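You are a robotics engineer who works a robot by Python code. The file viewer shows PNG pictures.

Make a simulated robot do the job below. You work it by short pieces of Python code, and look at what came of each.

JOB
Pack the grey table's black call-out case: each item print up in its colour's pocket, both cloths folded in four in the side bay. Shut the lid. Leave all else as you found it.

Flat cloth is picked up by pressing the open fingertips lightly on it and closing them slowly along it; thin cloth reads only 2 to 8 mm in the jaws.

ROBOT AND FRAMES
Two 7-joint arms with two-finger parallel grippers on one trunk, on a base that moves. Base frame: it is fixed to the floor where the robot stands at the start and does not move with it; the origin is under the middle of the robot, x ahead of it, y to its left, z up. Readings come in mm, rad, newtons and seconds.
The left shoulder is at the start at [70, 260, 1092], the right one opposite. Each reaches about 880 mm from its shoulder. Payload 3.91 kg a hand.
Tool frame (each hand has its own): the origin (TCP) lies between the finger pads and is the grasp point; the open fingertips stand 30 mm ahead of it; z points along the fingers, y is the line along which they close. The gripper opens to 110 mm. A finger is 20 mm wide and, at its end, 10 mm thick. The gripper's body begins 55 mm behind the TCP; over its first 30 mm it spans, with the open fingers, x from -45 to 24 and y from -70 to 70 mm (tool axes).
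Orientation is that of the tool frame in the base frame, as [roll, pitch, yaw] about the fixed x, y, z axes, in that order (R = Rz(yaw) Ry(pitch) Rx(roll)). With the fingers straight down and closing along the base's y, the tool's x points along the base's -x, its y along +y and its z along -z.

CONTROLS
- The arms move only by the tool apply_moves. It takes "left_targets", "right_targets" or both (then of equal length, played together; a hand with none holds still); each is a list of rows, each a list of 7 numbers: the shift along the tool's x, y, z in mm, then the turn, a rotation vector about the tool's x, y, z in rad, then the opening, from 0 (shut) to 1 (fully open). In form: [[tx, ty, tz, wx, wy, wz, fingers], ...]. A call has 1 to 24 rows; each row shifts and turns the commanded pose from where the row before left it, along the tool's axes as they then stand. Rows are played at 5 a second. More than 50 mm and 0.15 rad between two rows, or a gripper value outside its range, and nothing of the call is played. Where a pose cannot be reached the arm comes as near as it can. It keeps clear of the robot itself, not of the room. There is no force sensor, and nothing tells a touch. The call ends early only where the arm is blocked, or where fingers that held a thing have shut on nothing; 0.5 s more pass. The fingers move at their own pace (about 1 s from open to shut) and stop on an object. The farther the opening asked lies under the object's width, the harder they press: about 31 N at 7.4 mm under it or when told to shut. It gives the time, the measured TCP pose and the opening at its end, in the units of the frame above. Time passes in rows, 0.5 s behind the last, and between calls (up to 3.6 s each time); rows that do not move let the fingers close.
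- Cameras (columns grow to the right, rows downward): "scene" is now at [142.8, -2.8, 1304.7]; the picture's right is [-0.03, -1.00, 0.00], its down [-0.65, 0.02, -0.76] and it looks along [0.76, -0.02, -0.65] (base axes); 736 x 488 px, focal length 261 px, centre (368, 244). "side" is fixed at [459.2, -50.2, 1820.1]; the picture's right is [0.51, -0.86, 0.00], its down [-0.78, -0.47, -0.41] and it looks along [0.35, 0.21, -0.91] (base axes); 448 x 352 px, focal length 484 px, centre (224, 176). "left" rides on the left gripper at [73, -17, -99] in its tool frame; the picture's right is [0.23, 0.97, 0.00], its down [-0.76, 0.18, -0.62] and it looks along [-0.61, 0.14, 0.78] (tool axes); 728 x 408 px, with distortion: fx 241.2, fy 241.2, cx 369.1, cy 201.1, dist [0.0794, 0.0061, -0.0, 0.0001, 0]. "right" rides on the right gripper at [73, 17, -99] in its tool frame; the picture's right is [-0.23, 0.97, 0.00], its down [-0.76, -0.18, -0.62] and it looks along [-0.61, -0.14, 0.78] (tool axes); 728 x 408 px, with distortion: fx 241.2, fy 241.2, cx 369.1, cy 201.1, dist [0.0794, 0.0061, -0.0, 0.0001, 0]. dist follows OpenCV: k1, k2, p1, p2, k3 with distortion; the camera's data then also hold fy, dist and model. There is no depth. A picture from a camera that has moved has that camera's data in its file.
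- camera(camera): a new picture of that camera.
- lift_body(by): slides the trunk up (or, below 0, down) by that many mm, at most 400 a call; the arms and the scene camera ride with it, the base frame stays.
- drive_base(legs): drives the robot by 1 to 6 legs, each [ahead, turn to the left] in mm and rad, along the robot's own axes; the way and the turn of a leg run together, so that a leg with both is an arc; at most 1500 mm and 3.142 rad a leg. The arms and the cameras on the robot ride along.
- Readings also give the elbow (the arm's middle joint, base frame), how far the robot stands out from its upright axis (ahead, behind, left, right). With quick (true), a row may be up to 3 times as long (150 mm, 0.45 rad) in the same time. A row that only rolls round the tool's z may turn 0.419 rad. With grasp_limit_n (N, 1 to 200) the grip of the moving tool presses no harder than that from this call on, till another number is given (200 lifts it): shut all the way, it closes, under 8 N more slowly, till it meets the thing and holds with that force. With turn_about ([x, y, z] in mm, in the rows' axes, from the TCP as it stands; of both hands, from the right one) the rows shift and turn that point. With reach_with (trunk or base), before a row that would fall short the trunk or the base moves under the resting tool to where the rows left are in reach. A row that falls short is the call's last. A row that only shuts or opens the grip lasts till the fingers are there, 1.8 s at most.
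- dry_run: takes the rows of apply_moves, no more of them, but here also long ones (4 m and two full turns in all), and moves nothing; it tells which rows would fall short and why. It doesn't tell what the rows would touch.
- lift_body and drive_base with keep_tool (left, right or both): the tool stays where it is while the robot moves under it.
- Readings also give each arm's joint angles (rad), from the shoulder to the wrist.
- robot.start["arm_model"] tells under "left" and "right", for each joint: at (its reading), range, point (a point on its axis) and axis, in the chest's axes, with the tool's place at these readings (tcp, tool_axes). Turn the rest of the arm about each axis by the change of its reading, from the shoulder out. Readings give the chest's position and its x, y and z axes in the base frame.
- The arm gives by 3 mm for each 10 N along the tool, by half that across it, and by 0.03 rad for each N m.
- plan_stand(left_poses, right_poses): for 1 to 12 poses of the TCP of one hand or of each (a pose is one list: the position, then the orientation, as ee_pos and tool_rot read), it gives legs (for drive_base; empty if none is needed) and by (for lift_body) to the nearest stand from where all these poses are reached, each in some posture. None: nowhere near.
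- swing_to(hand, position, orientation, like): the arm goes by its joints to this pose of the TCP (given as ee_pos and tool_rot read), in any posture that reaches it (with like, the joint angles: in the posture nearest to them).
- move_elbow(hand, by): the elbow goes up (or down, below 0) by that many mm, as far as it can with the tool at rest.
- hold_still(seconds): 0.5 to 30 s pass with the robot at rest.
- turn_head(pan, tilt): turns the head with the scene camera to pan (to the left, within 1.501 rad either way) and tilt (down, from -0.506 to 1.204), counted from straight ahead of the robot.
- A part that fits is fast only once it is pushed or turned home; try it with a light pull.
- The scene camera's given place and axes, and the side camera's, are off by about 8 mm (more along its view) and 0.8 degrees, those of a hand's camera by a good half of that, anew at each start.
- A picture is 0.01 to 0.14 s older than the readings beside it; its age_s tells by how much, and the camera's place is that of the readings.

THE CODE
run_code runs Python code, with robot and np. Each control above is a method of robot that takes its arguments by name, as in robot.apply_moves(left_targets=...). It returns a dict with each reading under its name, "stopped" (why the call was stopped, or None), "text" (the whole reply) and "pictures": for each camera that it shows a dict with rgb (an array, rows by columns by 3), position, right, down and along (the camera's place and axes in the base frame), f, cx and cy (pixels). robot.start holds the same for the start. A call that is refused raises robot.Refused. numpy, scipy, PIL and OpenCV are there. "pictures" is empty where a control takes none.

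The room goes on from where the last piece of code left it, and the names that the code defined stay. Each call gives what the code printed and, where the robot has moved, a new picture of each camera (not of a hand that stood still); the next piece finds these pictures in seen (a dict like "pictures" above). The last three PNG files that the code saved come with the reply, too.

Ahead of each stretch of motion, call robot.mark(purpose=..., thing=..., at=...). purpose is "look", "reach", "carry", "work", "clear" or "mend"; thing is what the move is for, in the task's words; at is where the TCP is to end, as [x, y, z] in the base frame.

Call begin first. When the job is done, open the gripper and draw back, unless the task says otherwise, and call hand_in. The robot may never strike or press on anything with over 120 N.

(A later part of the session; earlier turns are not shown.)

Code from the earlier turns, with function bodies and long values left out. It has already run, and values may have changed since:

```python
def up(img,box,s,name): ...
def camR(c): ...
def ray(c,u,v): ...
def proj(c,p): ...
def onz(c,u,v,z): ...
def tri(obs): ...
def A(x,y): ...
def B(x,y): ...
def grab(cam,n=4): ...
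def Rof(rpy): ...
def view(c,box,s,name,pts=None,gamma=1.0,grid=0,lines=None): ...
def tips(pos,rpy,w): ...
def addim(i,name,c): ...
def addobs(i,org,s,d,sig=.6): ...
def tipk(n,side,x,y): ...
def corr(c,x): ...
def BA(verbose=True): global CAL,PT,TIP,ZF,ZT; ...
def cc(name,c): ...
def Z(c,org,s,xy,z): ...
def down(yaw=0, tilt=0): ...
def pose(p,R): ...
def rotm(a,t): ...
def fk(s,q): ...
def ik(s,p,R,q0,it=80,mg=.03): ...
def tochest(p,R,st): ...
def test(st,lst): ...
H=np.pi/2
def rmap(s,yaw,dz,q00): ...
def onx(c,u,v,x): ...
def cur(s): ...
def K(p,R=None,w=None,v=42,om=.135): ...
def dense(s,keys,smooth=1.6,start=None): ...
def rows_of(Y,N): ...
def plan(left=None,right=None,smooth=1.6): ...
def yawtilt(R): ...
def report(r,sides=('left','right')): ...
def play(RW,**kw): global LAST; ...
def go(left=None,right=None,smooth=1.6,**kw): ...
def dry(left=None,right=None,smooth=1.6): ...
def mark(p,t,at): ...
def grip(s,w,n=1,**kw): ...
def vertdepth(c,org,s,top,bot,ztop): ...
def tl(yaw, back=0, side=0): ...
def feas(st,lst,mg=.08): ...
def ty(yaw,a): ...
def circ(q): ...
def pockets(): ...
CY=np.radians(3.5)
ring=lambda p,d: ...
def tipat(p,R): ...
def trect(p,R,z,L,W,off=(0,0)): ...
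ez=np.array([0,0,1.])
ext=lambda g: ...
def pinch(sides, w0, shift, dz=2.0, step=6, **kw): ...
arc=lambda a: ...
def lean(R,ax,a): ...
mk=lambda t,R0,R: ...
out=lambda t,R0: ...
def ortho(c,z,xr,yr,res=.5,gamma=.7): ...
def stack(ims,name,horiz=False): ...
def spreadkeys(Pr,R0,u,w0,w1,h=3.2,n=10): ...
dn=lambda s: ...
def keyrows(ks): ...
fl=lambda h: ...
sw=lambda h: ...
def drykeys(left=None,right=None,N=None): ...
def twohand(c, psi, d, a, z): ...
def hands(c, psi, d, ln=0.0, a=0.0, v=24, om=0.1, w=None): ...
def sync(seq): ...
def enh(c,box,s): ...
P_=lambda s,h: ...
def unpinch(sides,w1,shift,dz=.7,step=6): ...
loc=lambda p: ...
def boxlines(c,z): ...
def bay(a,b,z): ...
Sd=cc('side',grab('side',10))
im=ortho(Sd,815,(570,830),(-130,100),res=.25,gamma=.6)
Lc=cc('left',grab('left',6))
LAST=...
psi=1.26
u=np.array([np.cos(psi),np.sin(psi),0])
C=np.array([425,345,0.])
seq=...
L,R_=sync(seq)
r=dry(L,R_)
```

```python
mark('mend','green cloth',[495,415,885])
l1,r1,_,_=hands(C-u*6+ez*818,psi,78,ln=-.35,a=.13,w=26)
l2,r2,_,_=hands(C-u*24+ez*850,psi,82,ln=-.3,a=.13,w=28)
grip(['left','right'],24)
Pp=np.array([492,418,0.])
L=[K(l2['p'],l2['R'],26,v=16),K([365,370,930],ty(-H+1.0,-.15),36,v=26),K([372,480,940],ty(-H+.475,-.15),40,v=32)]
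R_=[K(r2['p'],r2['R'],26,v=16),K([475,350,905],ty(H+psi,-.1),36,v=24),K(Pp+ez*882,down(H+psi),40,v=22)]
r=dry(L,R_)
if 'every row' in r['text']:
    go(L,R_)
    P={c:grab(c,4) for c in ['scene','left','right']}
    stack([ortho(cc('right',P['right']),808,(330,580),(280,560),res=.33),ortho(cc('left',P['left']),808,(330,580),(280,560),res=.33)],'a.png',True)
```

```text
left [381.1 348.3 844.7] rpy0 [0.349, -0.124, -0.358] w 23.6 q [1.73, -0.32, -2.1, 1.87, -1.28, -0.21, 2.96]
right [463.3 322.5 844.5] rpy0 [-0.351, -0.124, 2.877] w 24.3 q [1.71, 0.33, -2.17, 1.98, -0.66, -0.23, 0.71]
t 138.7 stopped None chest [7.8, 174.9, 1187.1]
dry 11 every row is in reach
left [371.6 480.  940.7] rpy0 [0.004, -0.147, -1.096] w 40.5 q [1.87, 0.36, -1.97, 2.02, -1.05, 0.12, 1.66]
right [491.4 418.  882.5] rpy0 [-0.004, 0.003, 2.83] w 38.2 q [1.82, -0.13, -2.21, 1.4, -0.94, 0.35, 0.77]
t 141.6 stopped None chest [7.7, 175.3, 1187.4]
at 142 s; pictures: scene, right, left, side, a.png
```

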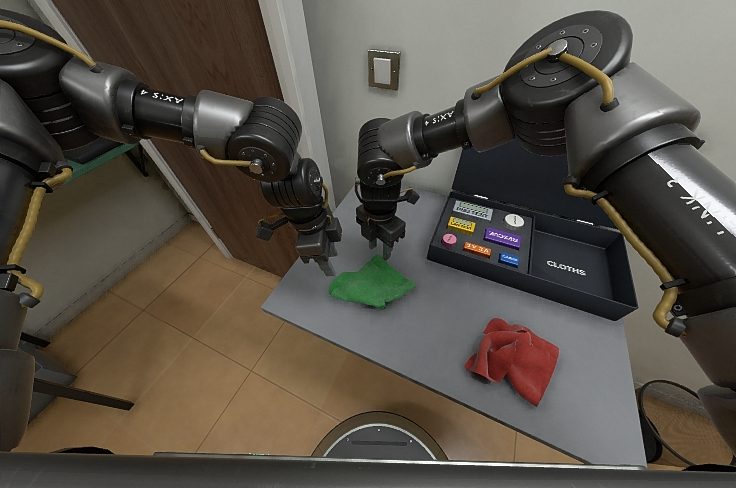

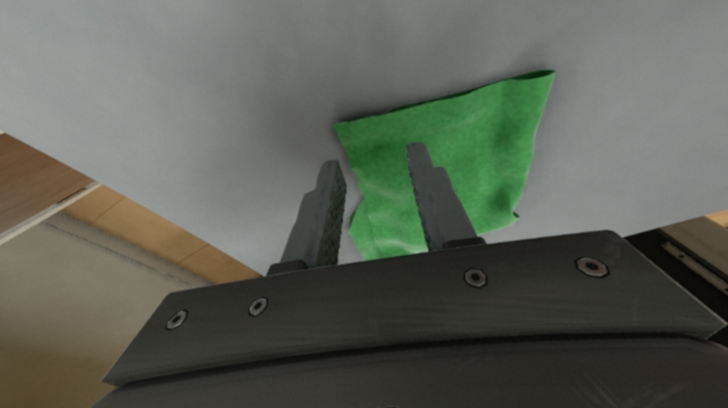

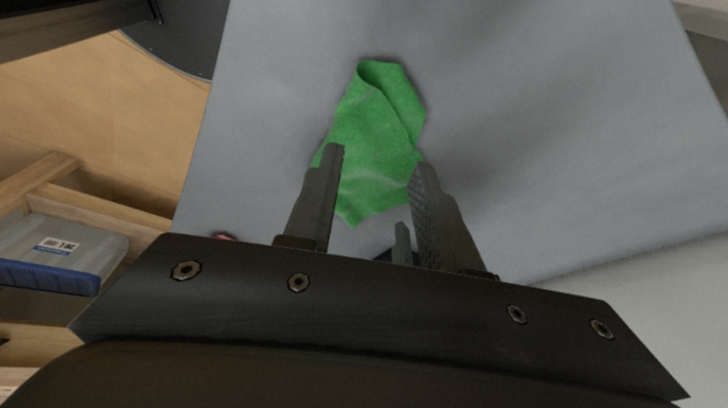

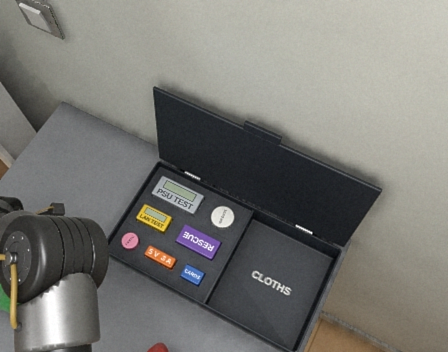

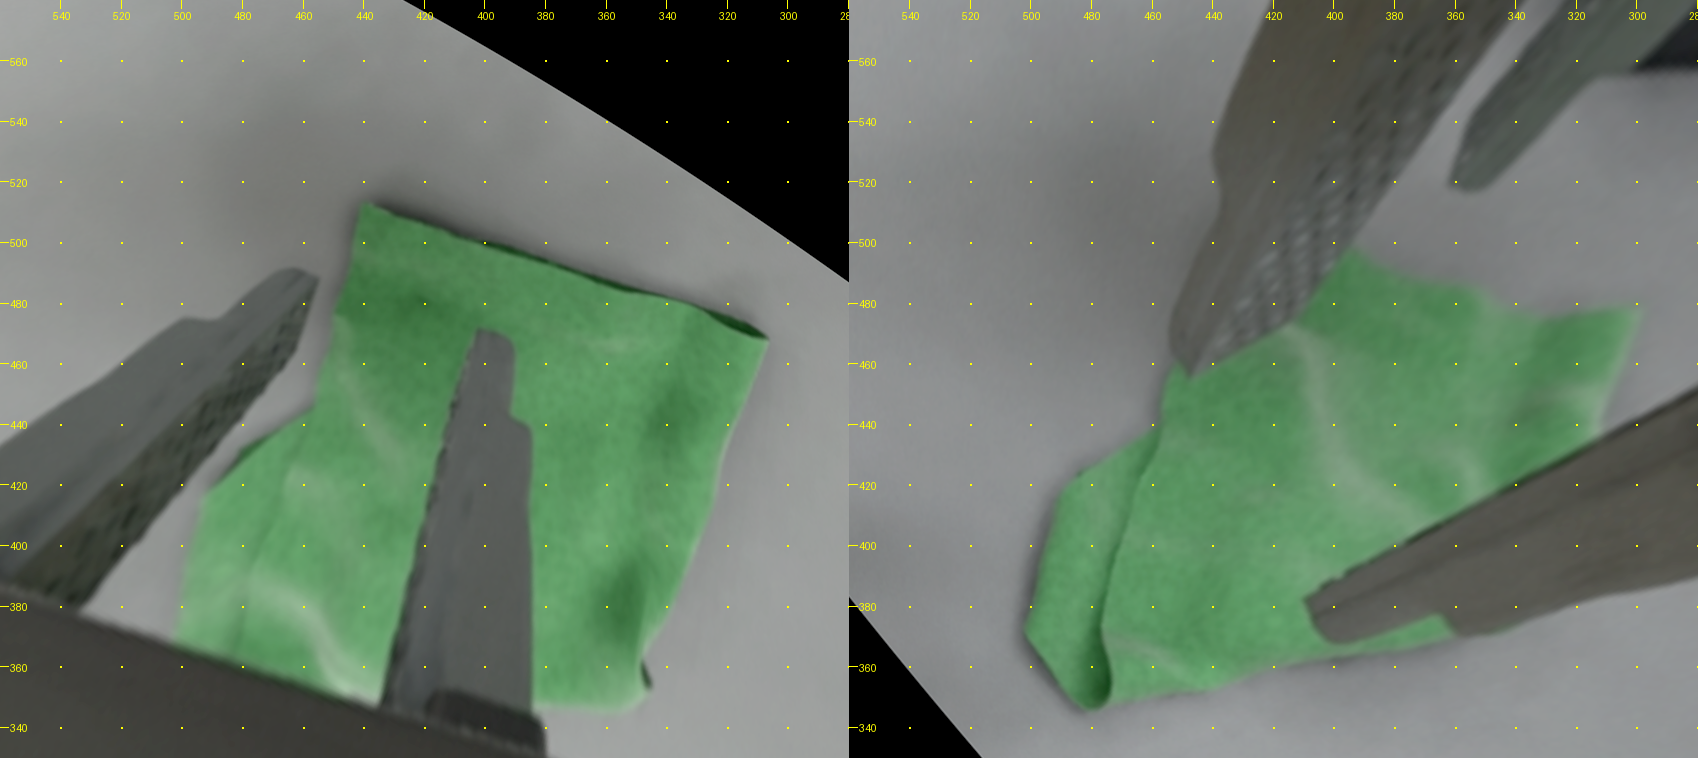

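```python
Pp=np.array([491.5,418.5,0.])
mark('mend','green cloth',Pp+ez*832)
go(None,[K(Pp+ez*845,down(H+psi),38,v=22),K(Pp+ez*832.5,down(H+psi),38,v=10)])
pinch(['right'],38,{'right':-.5},dz=2)
print(LAST['right_gripper_width'])
if LAST['right_gripper_width']>1:
    p0,_=cur('right')
    go(None,[K(p0+ez*40-u*12,None,None,v=18),K(p0+ez*95-u*60,ty(H+psi+.15,0),None,v=24),K(p0+ez*100-u*135,ty(H+psi+.3,0),None,v=24)])
    P={c:grab(c,4) for c in ['scene','left','right']}
    stack([ortho(cc('scene',P['scene']),805,(330,580),(280,560),res=.33),ortho(cc('left',P['left']),805,(330,580),(280,560),res=.33)],'a.png',True)
```

```text
right [491.7 418.7 832.8] rpy0 [-0.0, -0.002, 2.831] w 38.2 q [1.7, -0.14, -2.2, 1.31, -0.96, 0.28, 0.7]
t 142.9 stopped None chest [7.7, 175.2, 1186.6]
right [497.1 434.1 832.4] rpy0 [0.006, -0.002, 2.83] w 2.3 q [1.67, -0.18, -2.18, 1.2, -1.01, 0.31, 0.64]
t 144.7 stopped None chest [7.2, 175.1, 1187.2]
2.3
right [455.6 305.7 929.7] rpy0 [-0.009, 0.005, 3.133] w 2.3 q [1.91, 0.17, -2.04, 1.95, -1.07, 0.16, 0.64]
t 147.4 stopped None chest [7.6, 175.3, 1187.1]
at 147 s; pictures: scene, right, side, a.png
```

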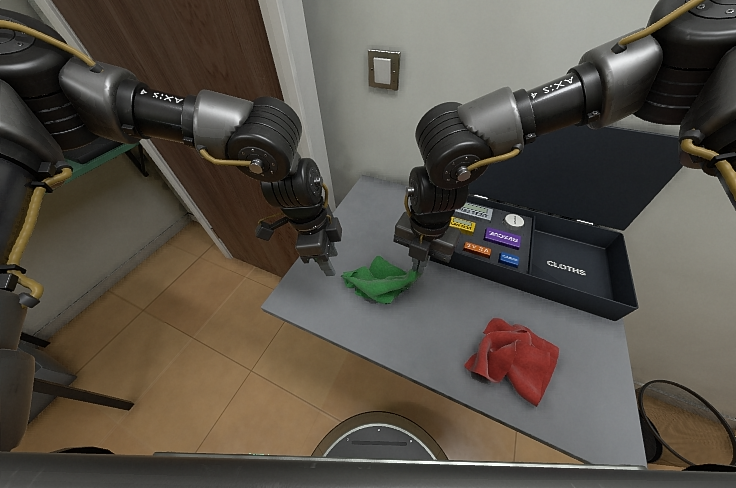

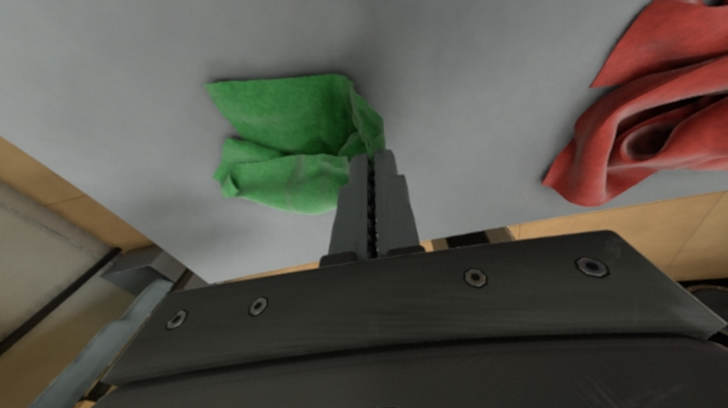

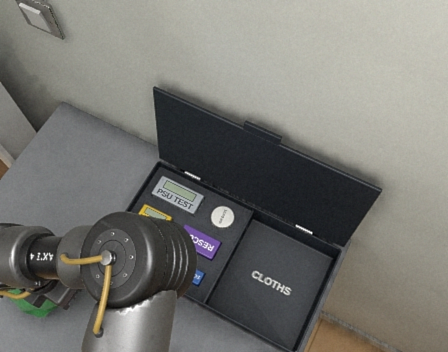

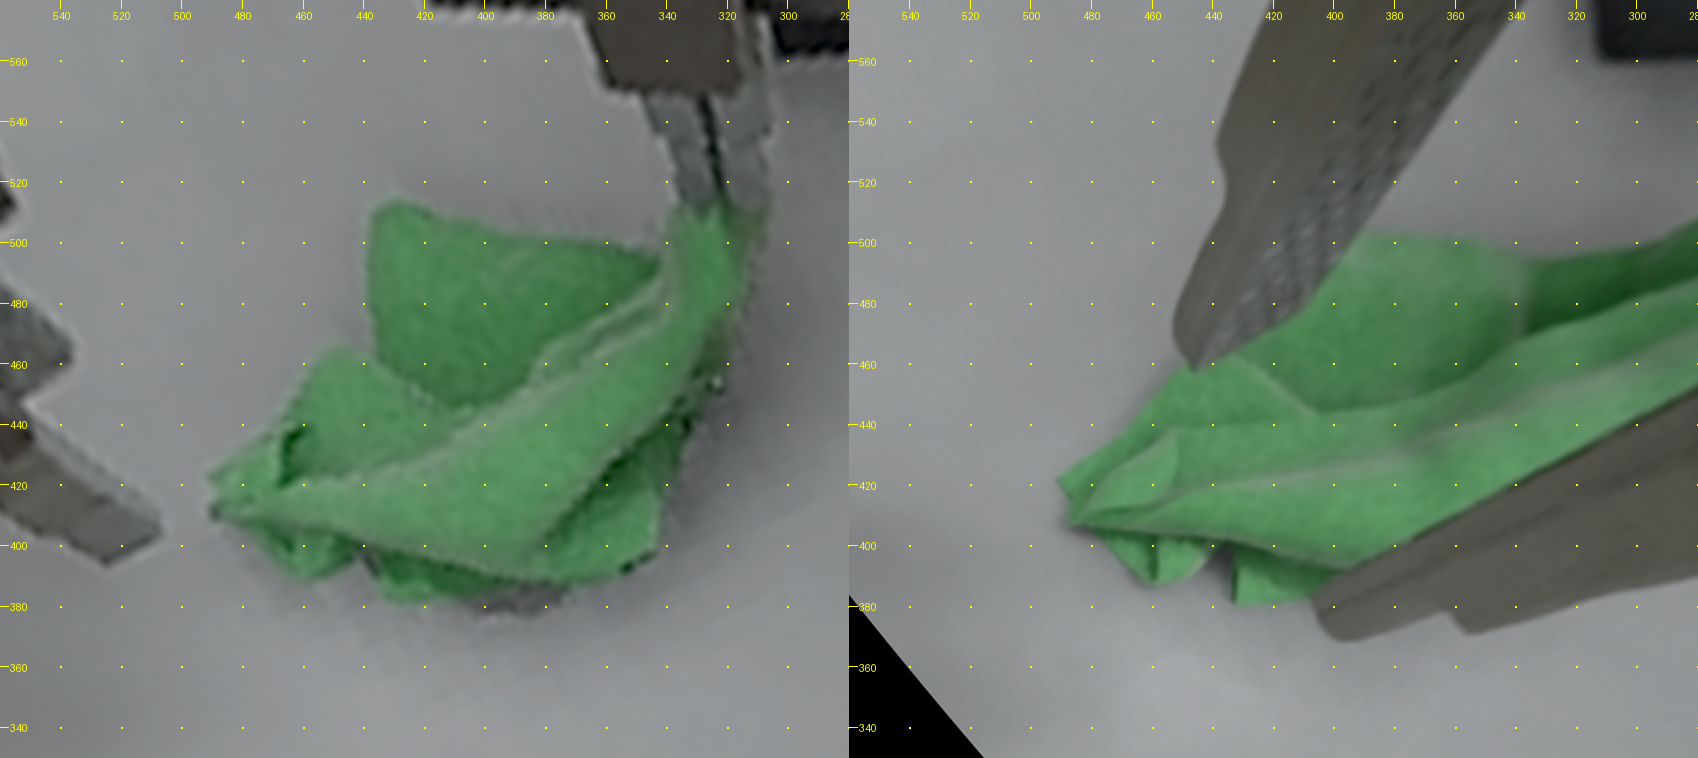

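```python
Rc_=cc('right',P['right'])
ortho(Rc_,805,(370,560),(290,510),res=.25).save('a.png')
view(P['right'],(190,50,420,240),5,'b.png',gamma=.7,grid=20)
print(tri([(Rc_,205,84),(cc('scene',P['scene']),*proj(cc('scene',P['scene']),[514,435,805]))]))
```

```text
(array([507.1, 431.4, 814.9]), [array([-0.4, -0. ]), array([0. , 0.1])])
at 147 s; pictures: a.png, b.png
```

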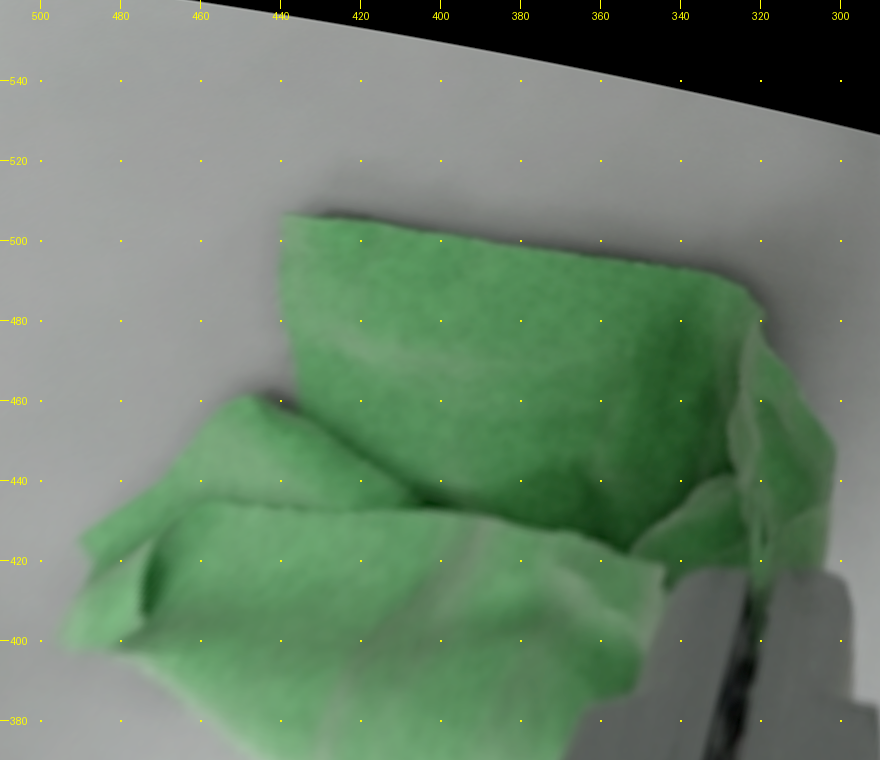

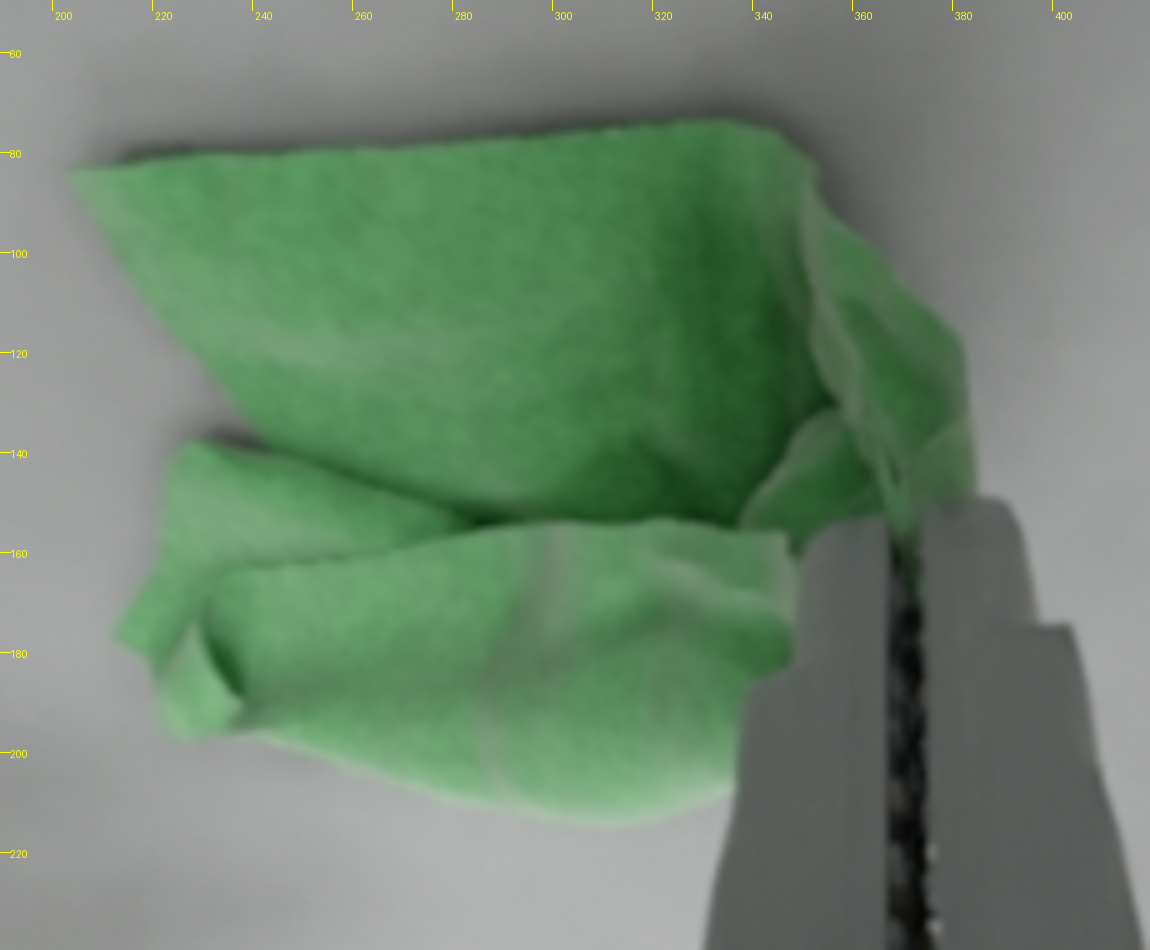

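```python
Qp=np.array([484,419,0.]); pq=.45
Rr=lean(cur('right')[1],[1,0,0],.3)
L=[K([450,445,905],ty(-H+pq,-.08),38,v=30),K(Qp+ez*848,ty(-H+pq,-.05),38,v=22),K(Qp+ez*831.8,ty(-H+pq,-.05),38,v=9)]
R_=[K(tipat([453,290,897],Rr),Rr,None,v=10,om=.06)]
r=dry(L,R_)
if 'every row' in r['text']:
    mark('mend','green cloth',Qp+ez*832)
    go(L,R_)
    P={c:grab(c,2) for c in ['left']}
    ortho(cc('left',P['left']),805,(420,560),(350,490),res=.25).save('a.png')
```

```text
dry 10 every row is in reach
left [483.7 418.3 831.9] rpy0 [-0.0, -0.052, -1.124] w 37.4 q [1.66, -0.06, -2.09, 1.37, -1.01, 0.19, 1.44]
right [453.1 281.  926. ] rpy0 [-0.301, 0.0, 3.128] w 2.3 q [1.86, 0.42, -2.02, 2.18, -0.91, -0.14, 0.61]
t 149.7 stopped None chest [7.8, 175.0, 1186.7]
at 150 s; pictures: scene, right, left, side, a.png
```

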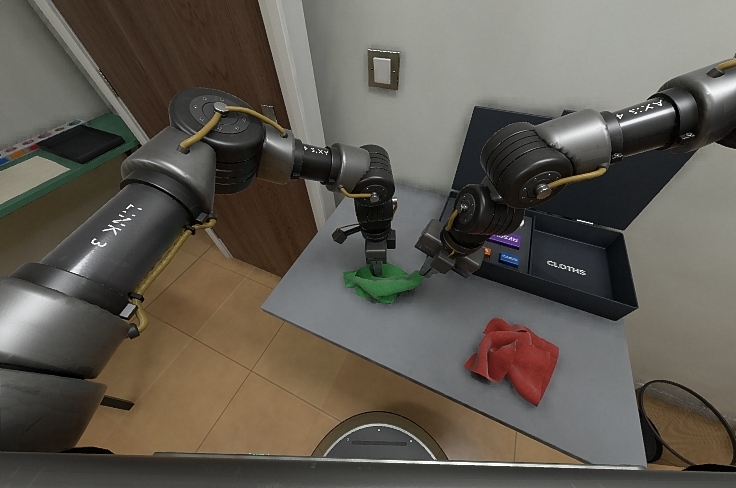

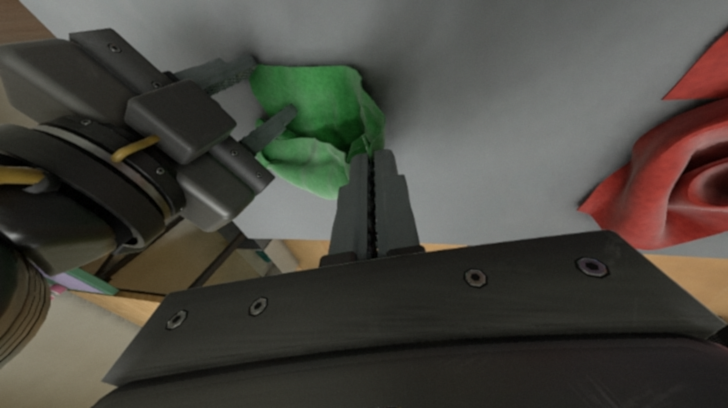

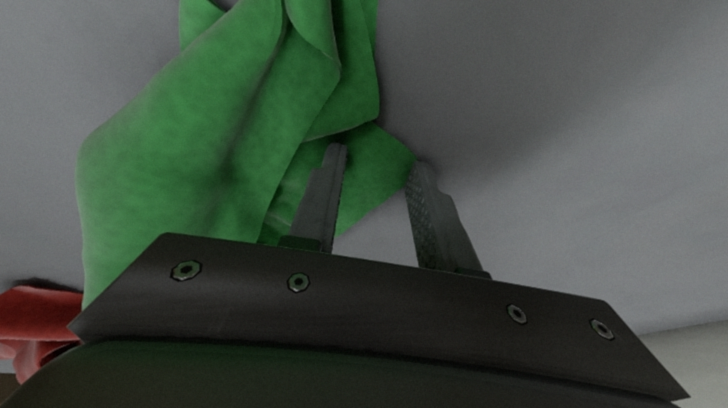

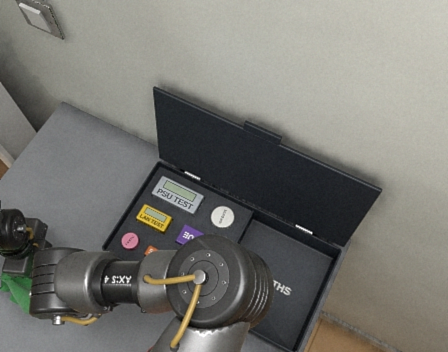

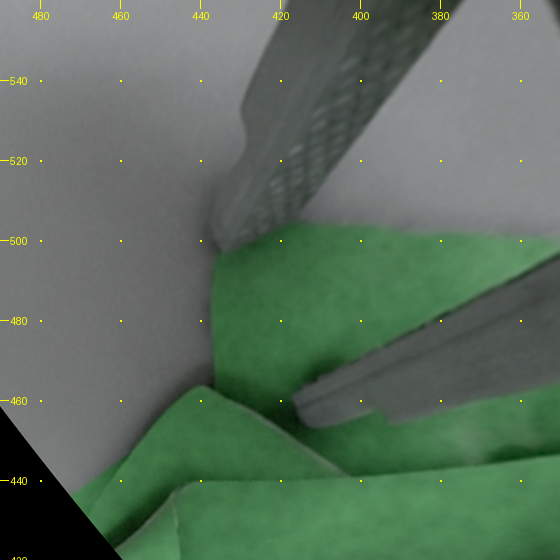

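```python
pinch(['left'],38,{'left':.5},dz=2)
print(LAST['left_gripper_width'])
if LAST['left_gripper_width']>1:
    Rl=ty(-H+.35,-.1); Rr=lean(down(3.45),[1,0,0],.1)
    L=[K(tipat([480,450,900],Rl),Rl,None,v=26),K(tipat([400,532,1075],Rl),Rl,None,v=30)]
    R_=[K(tipat([450,290,935],cur('right')[1]),None,None,v=11),K(tipat([420,336,1075],Rr),Rr,None,v=23)]
    r=dry(L,R_)
    if 'every row' in r['text']:
        mark('mend','green cloth',L[-1]['p'])
        go(L,R_)
        P={c:grab(c,3) for c in ['scene','left','right']}
        view(P['scene'],(230,100,490,340),4,'a.png',gamma=.8,grid=20)
```

```text
left [499.1 424.9 831.8] rpy0 [0.0, -0.052, -1.123] w 2.3 q [1.65, -0.08, -2.11, 1.28, -1.01, 0.23, 1.39]
t 151.2 stopped None chest [7.3, 174.7, 1186.7]
2.3
dry 13 every row is in reach
left [ 400.7  534.  1104. ] rpy0 [-0.006, -0.099, -1.215] w 2.3 q [2.2, 0.37, -1.96, 1.77, -1.21, 0.58, 1.3]
right [ 419.7  335.4 1105. ] rpy0 [-0.102, 0.031, -2.83] w 2.3 q [2.26, 0.18, -1.85, 1.96, -1.08, 0.5, 0.43]
t 154.4 stopped None chest [8.0, 175.1, 1186.3]
at 156 s; pictures: scene, right, left, side, a.png
```

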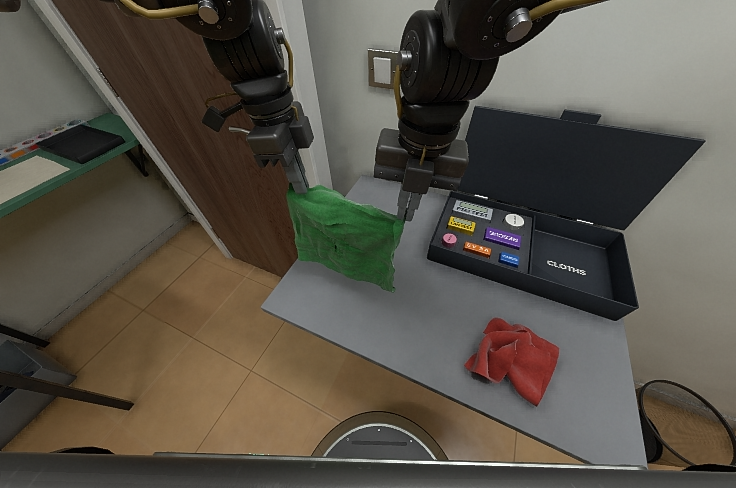

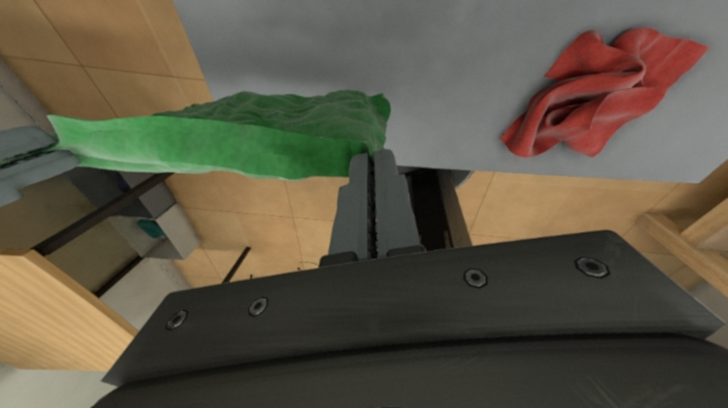

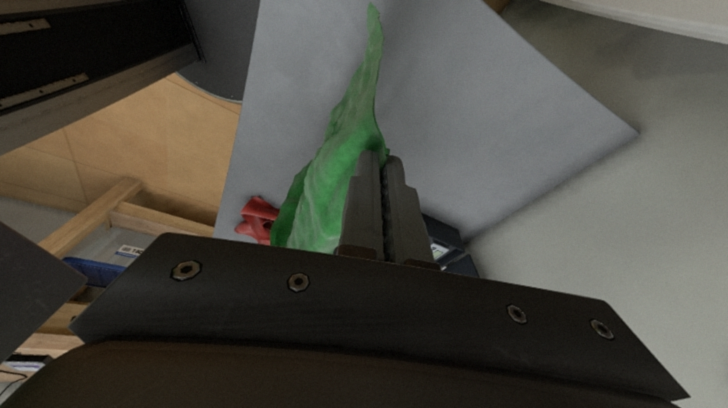

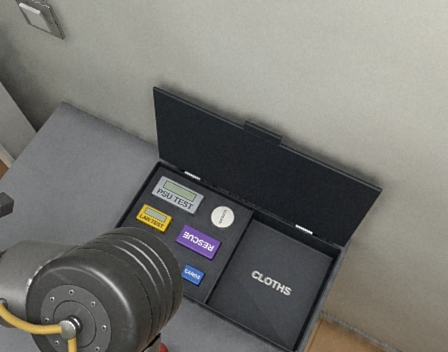

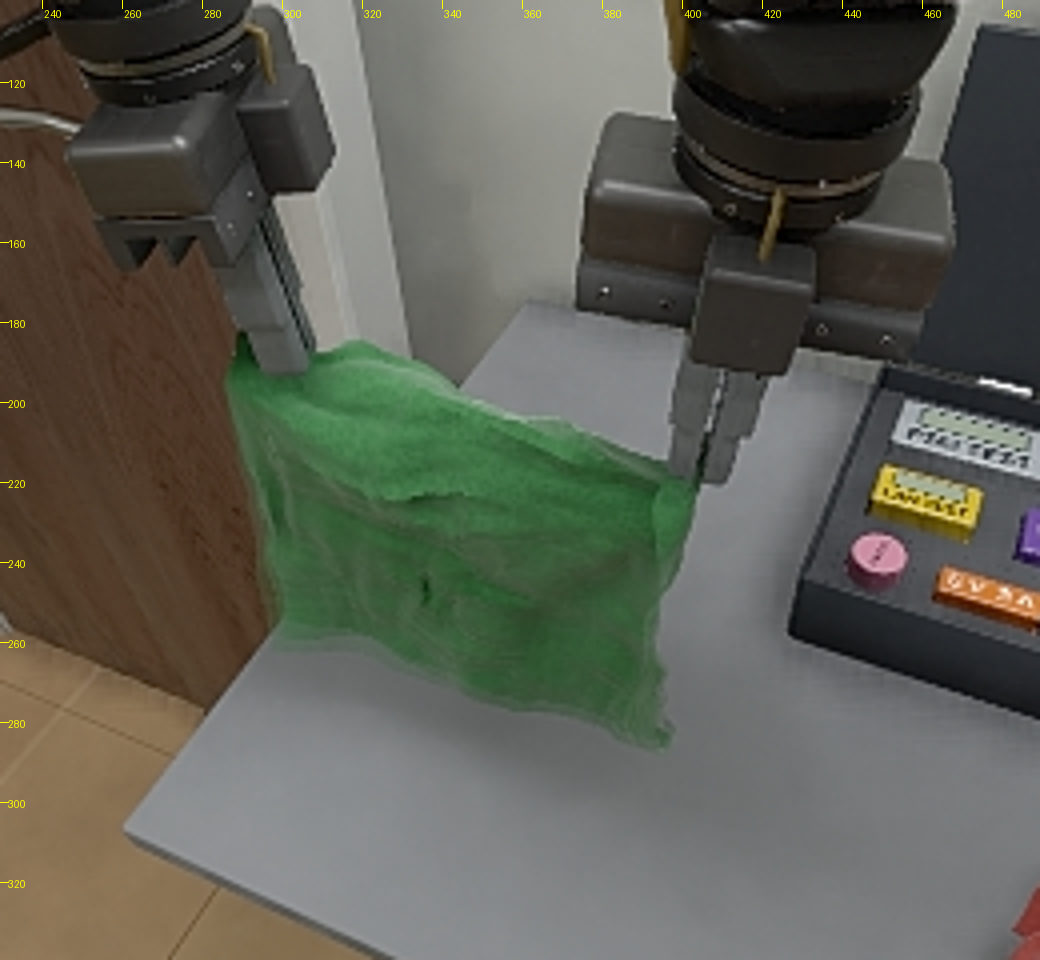

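```python
P={c:grab(c,1) for c in ['scene','left','right']}
view(P['scene'],(270,170,420,310),7,'a.png',gamma=.7,grid=20)
stack([view(P['right'],(20,60,420,210),4,'b.png',gamma=.7,grid=20),view(P['left'],(250,0,450,260),3,'b.png',gamma=.7,grid=20)],'b.png')
```

```text
at 158 s; pictures: a.png, b.png
```

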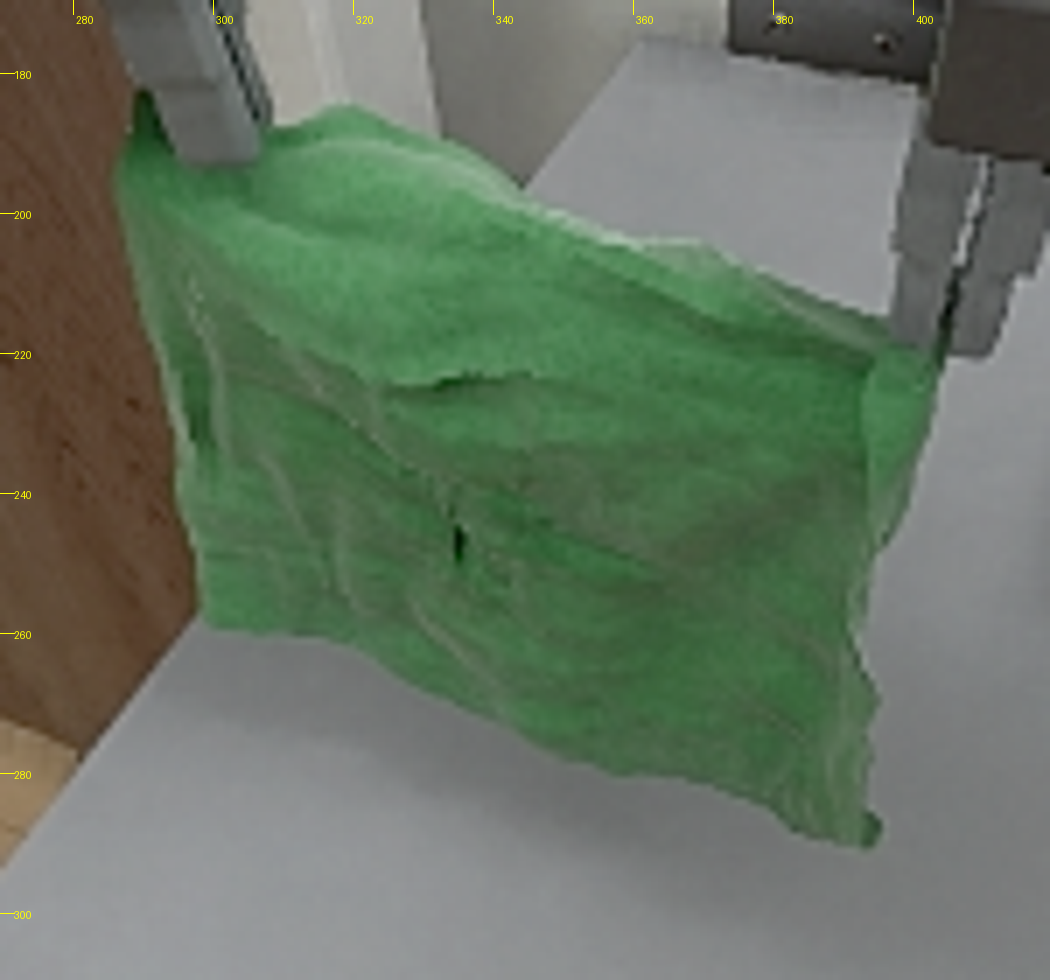

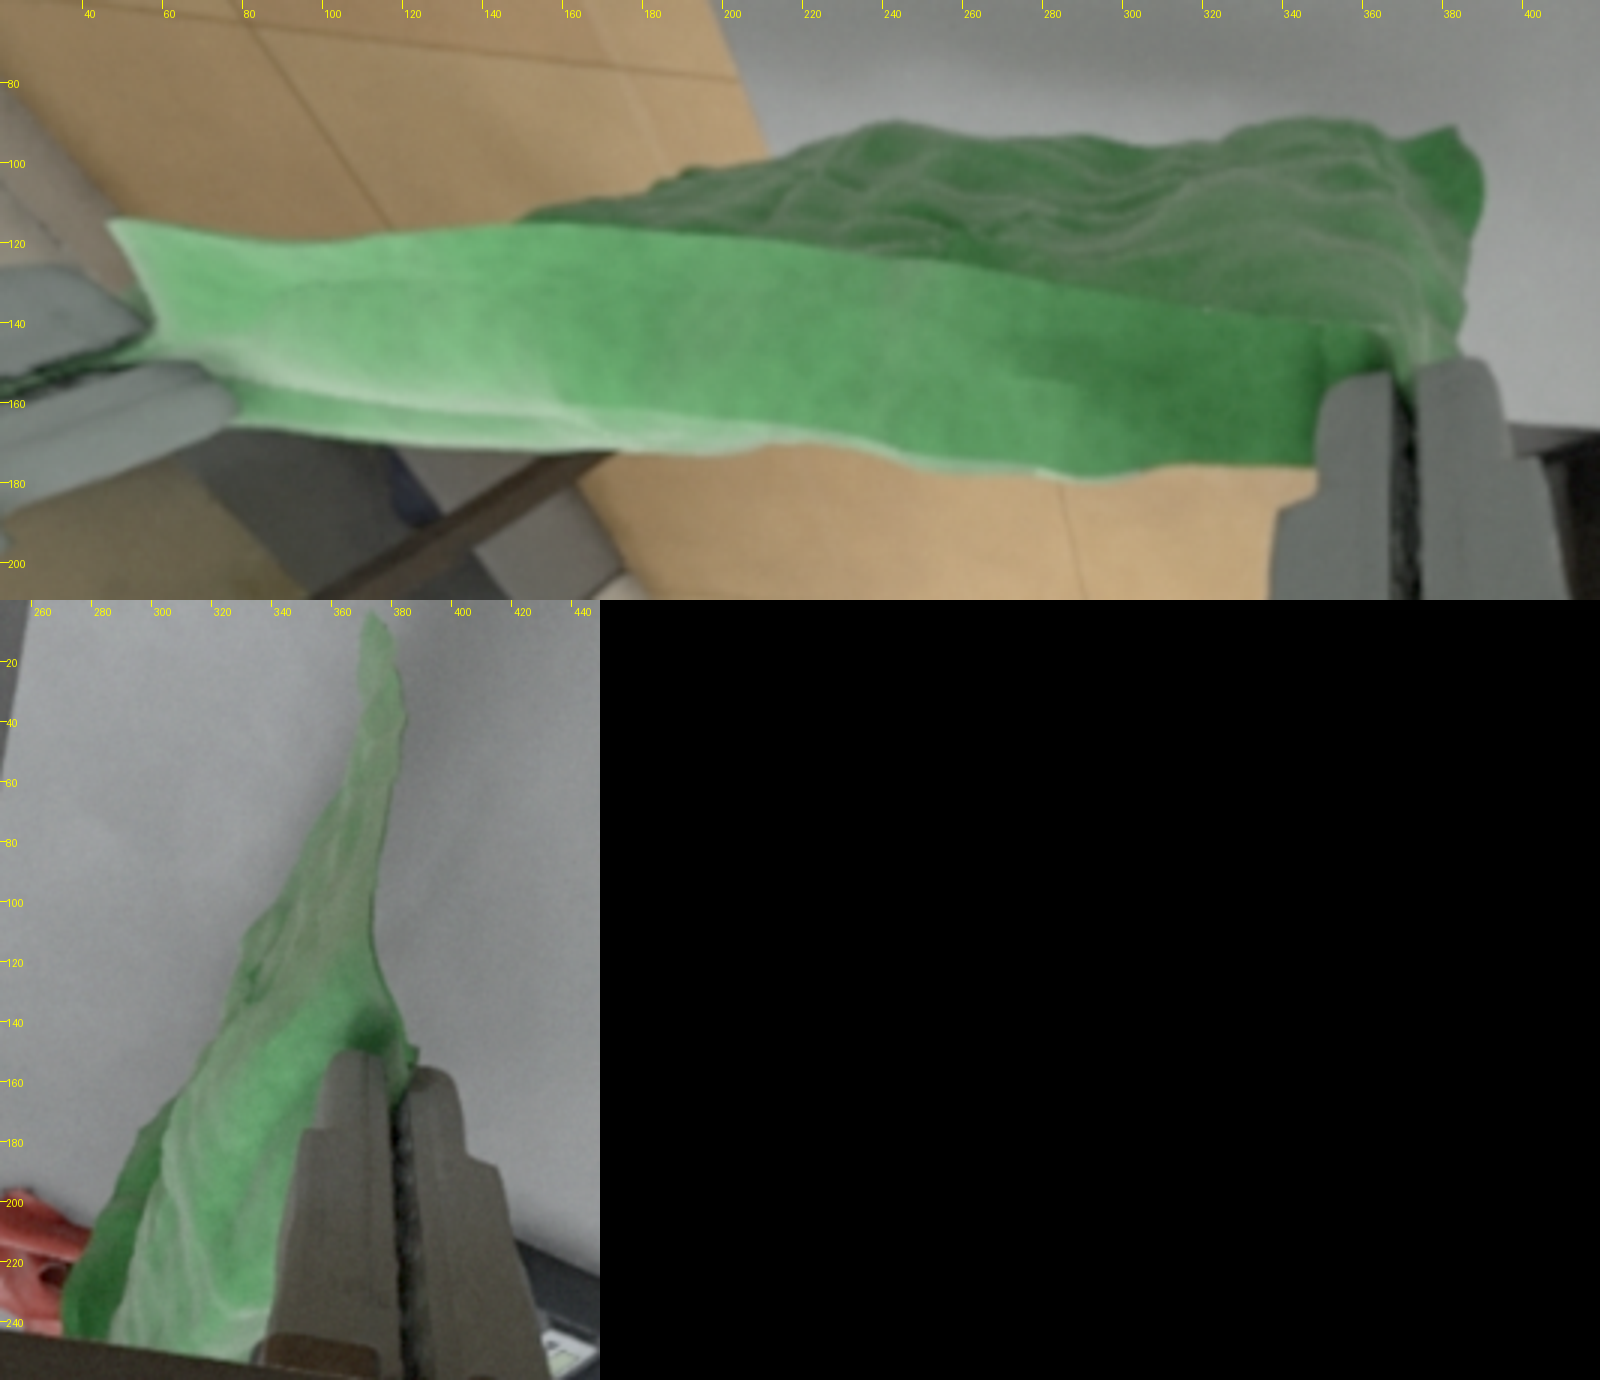

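```python
S=cc('scene',P['scene']); Lc=cc('left',P['left']); Rc_=cc('right',P['right'])
for nm,obs in dict(BL=[(S,298,259),(Lc,374,4)],BR=[(S,393,290),(Rc_,383,91)],Q=[(Lc,389,148),(Rc_,46,114)]).items():
    p,e=tri(obs); print(nm,p,e)
for s in ('left','right'):
    p,R=cur(s); print(s,p+R[:,2]*30)
def two(c,psi,d,yl,yr,ln=0.,al=0.,ar=0.,v=24,om=.12,w=None):
    u=np.array([np.cos(psi),np.sin(psi),0]); vv=np.array([-np.sin(psi),np.cos(psi),0]); c=np.array(c,float)
    Rl=lean(lean(down(-H+psi+yl),u,-al),vv,ln); Rr=lean(lean(down(H+psi+yr),u,ar),vv,ln)
    return K(tipat(c+vv*d/2,Rl),Rl,w),K(tipat(c-vv*d/2,Rr),Rr,w),v,om
psi=1.15; u=np.array([np.cos(psi),np.sin(psi),0]); vv=np.array([-np.sin(psi),np.cos(psi),0]); C=np.array([425,425,0.])
Lh=232
seq=[two(C+u*66+ez*(803+Lh+25),psi,198,.1,1.6,0,.05,.1,v=30,om=.11),two(C+u*66+ez*(803+Lh+2),psi,198,.1,1.6,0,.05,.1,v=14),two(C-u*68+ez*(803+Lh-128),psi,198,.1,1.6,0,.05,.1,v=22)]
L,R_=sync(seq); r=dry(L,R_)
```

```text
BL [365.5 570.3 882.8] [array([ 0.4, -0.2]), array([-0.4, -1.3])]
BR [404.9 344.6 855.3] [array([-1.1, -0.3]), array([ 1.9, -0.2])]
Q [ 408.9  539.5 1060.6] [array([7.5, 1.6]), array([11.4,  7.5])]
left [ 401.6  531.2 1074.1]
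right [ 419.6  338.6 1075.2]
dry 20 every row is in reach
at 158 s; pictures: scene, side
```

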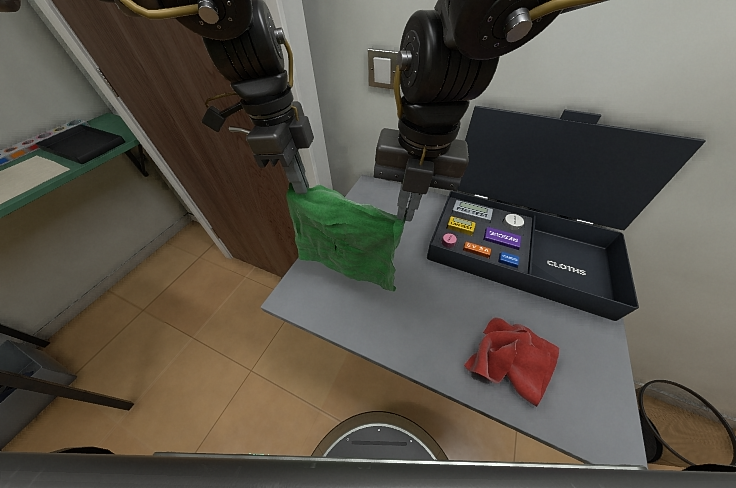

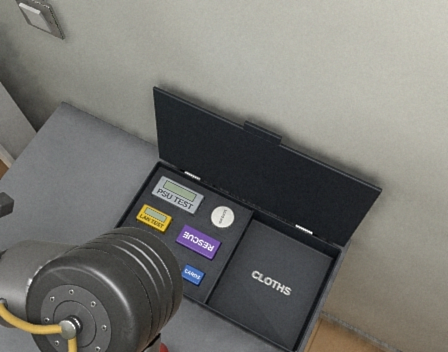

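```python
def two2(pl_,pr_,psi,yl,yr,ln=0.,al=0.,ar=0.,v=24,om=.12,w=None,C=None):
    u=np.array([np.cos(psi),np.sin(psi),0]); vv=np.array([-np.sin(psi),np.cos(psi),0])
    Rl=lean(lean(down(-H+psi+yl),u,-al),vv,ln); Rr=lean(lean(down(H+psi+yr),u,ar),vv,ln)
    f=lambda a:np.array([C[0],C[1],0])+u*a[0]+vv*a[1]+ez*a[2]
    return K(tipat(f(pl_),Rl),Rl,w),K(tipat(f(pr_),Rr),Rr,w),v,om
C=np.array([420,430,0.]); sl,sr=197,226
T=lambda ul,zl,ur,zr,**k: two2((ul,107,803+zl),(ur,-80,803+zr),psi,.15,1.6,0,.05,.05,C=C,**k)
seq=[T(70,sl+30,70,sr+30,v=30,om=.11),T(68,sl+10,68,sr+10,v=10),T(-68,sl-122,-68,sr-122,v=20)]
L,R_=sync(seq); r=dry(L,R_)
if 'every row' in r['text']:
    mark('mend','green cloth',L[-1]['p'])
    go(L,R_)
    P={c:grab(c,3) for c in ['scene','left','right']}
    stack([ortho(cc(c,P[c]),805,(260,600),(290,580),res=.5) for c in ('scene','left','right')],'a.png',True)
```

```text
dry 22 every row is in reach
left [292.6 414.3 907.4] rpy0 [-0.007, -0.056, -0.273] w 2.3 q [1.82, 0.16, -1.95, 2.3, -1.14, -0.09, 2.92]
right [467.1 331.2 936.4] rpy0 [-0.046, -0.002, -1.969] w 2.3 q [1.99, 0.1, -2.17, 1.83, -0.89, 0.3, -0.57]
t 162.9 stopped None chest [7.8, 175.0, 1187.1]
at 163 s; pictures: scene, right, left, side, a.png
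```

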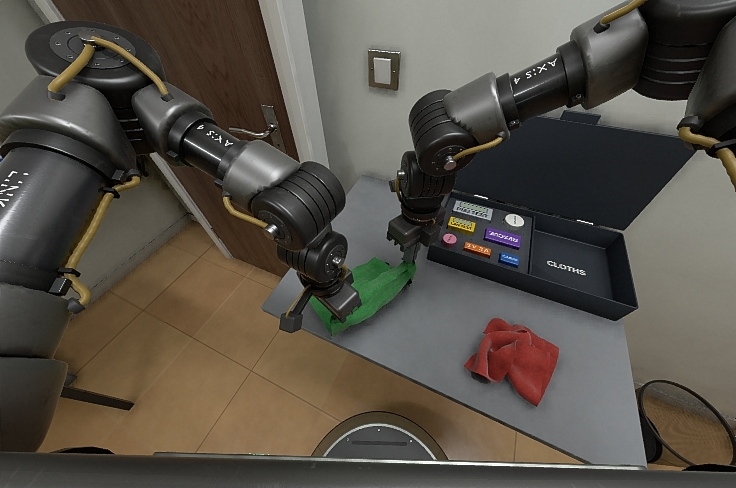

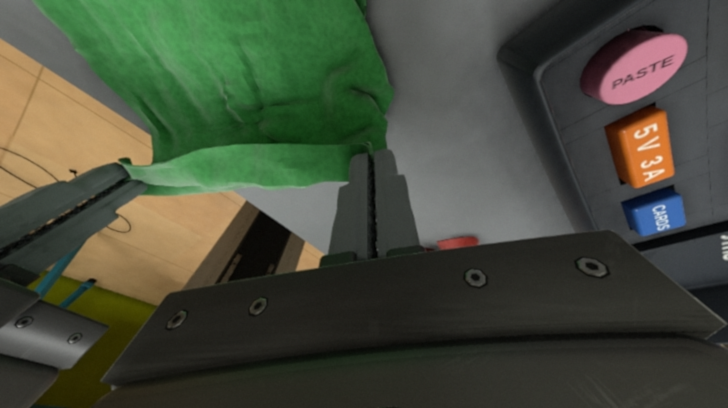

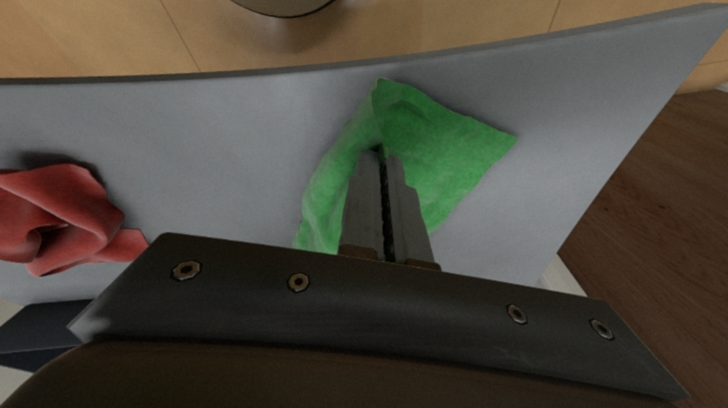

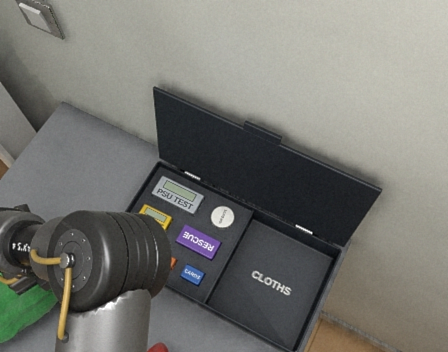

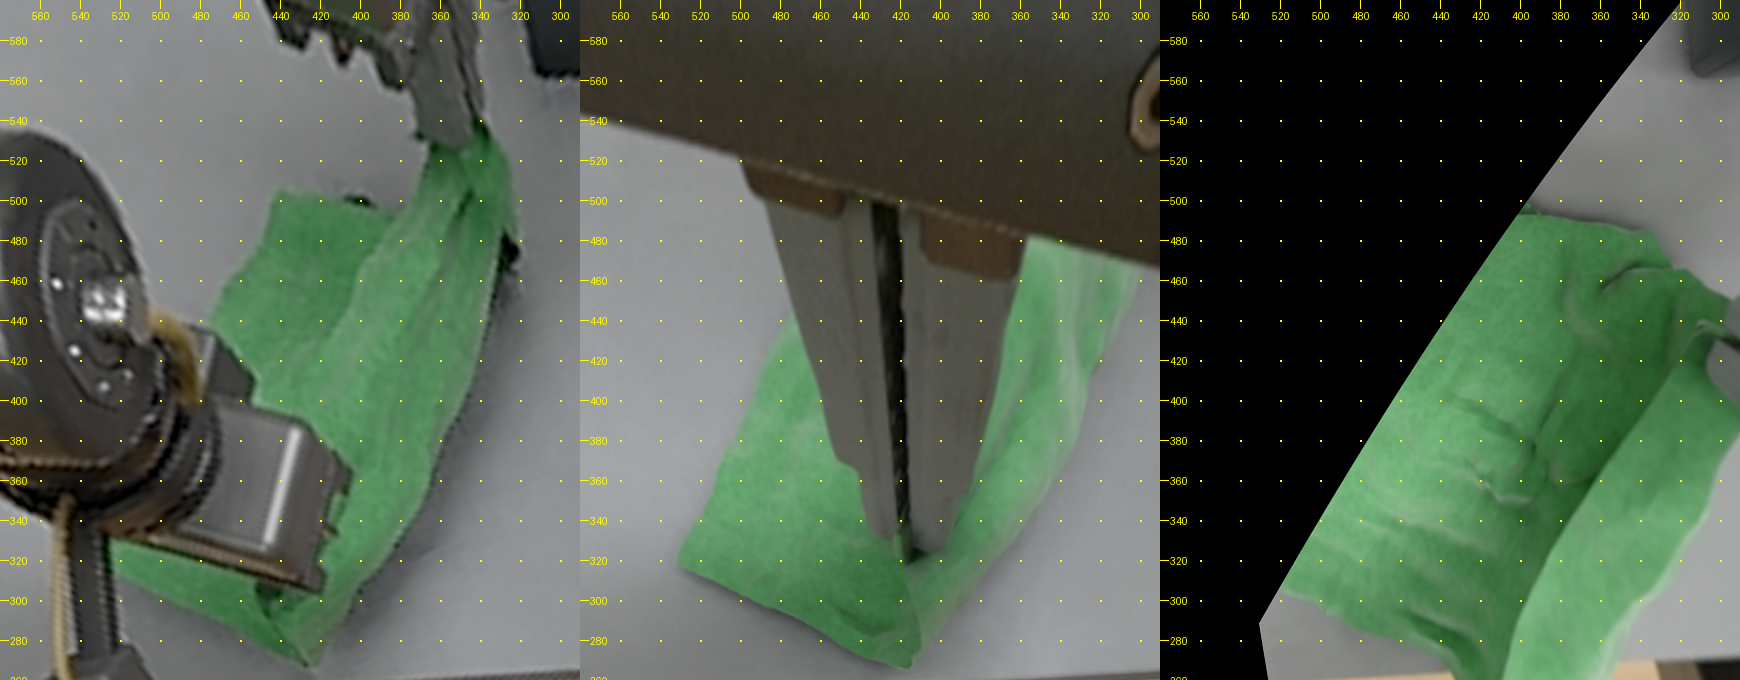

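```python
P={c:grab(c,8) for c in ['scene','side','right']}
stack([view(P['scene'],(330,240,430,320),8,'a.png',gamma=.7,grid=20),view(P['side'],(0,260,80,352),7,'a.png',gamma=.7,grid=20)],'a.png',True)
view(P['right'],(200,0,420,170),6,'b.png',gamma=.7,grid=20)
```

```text
at 163 s; pictures: a.png, b.png
```

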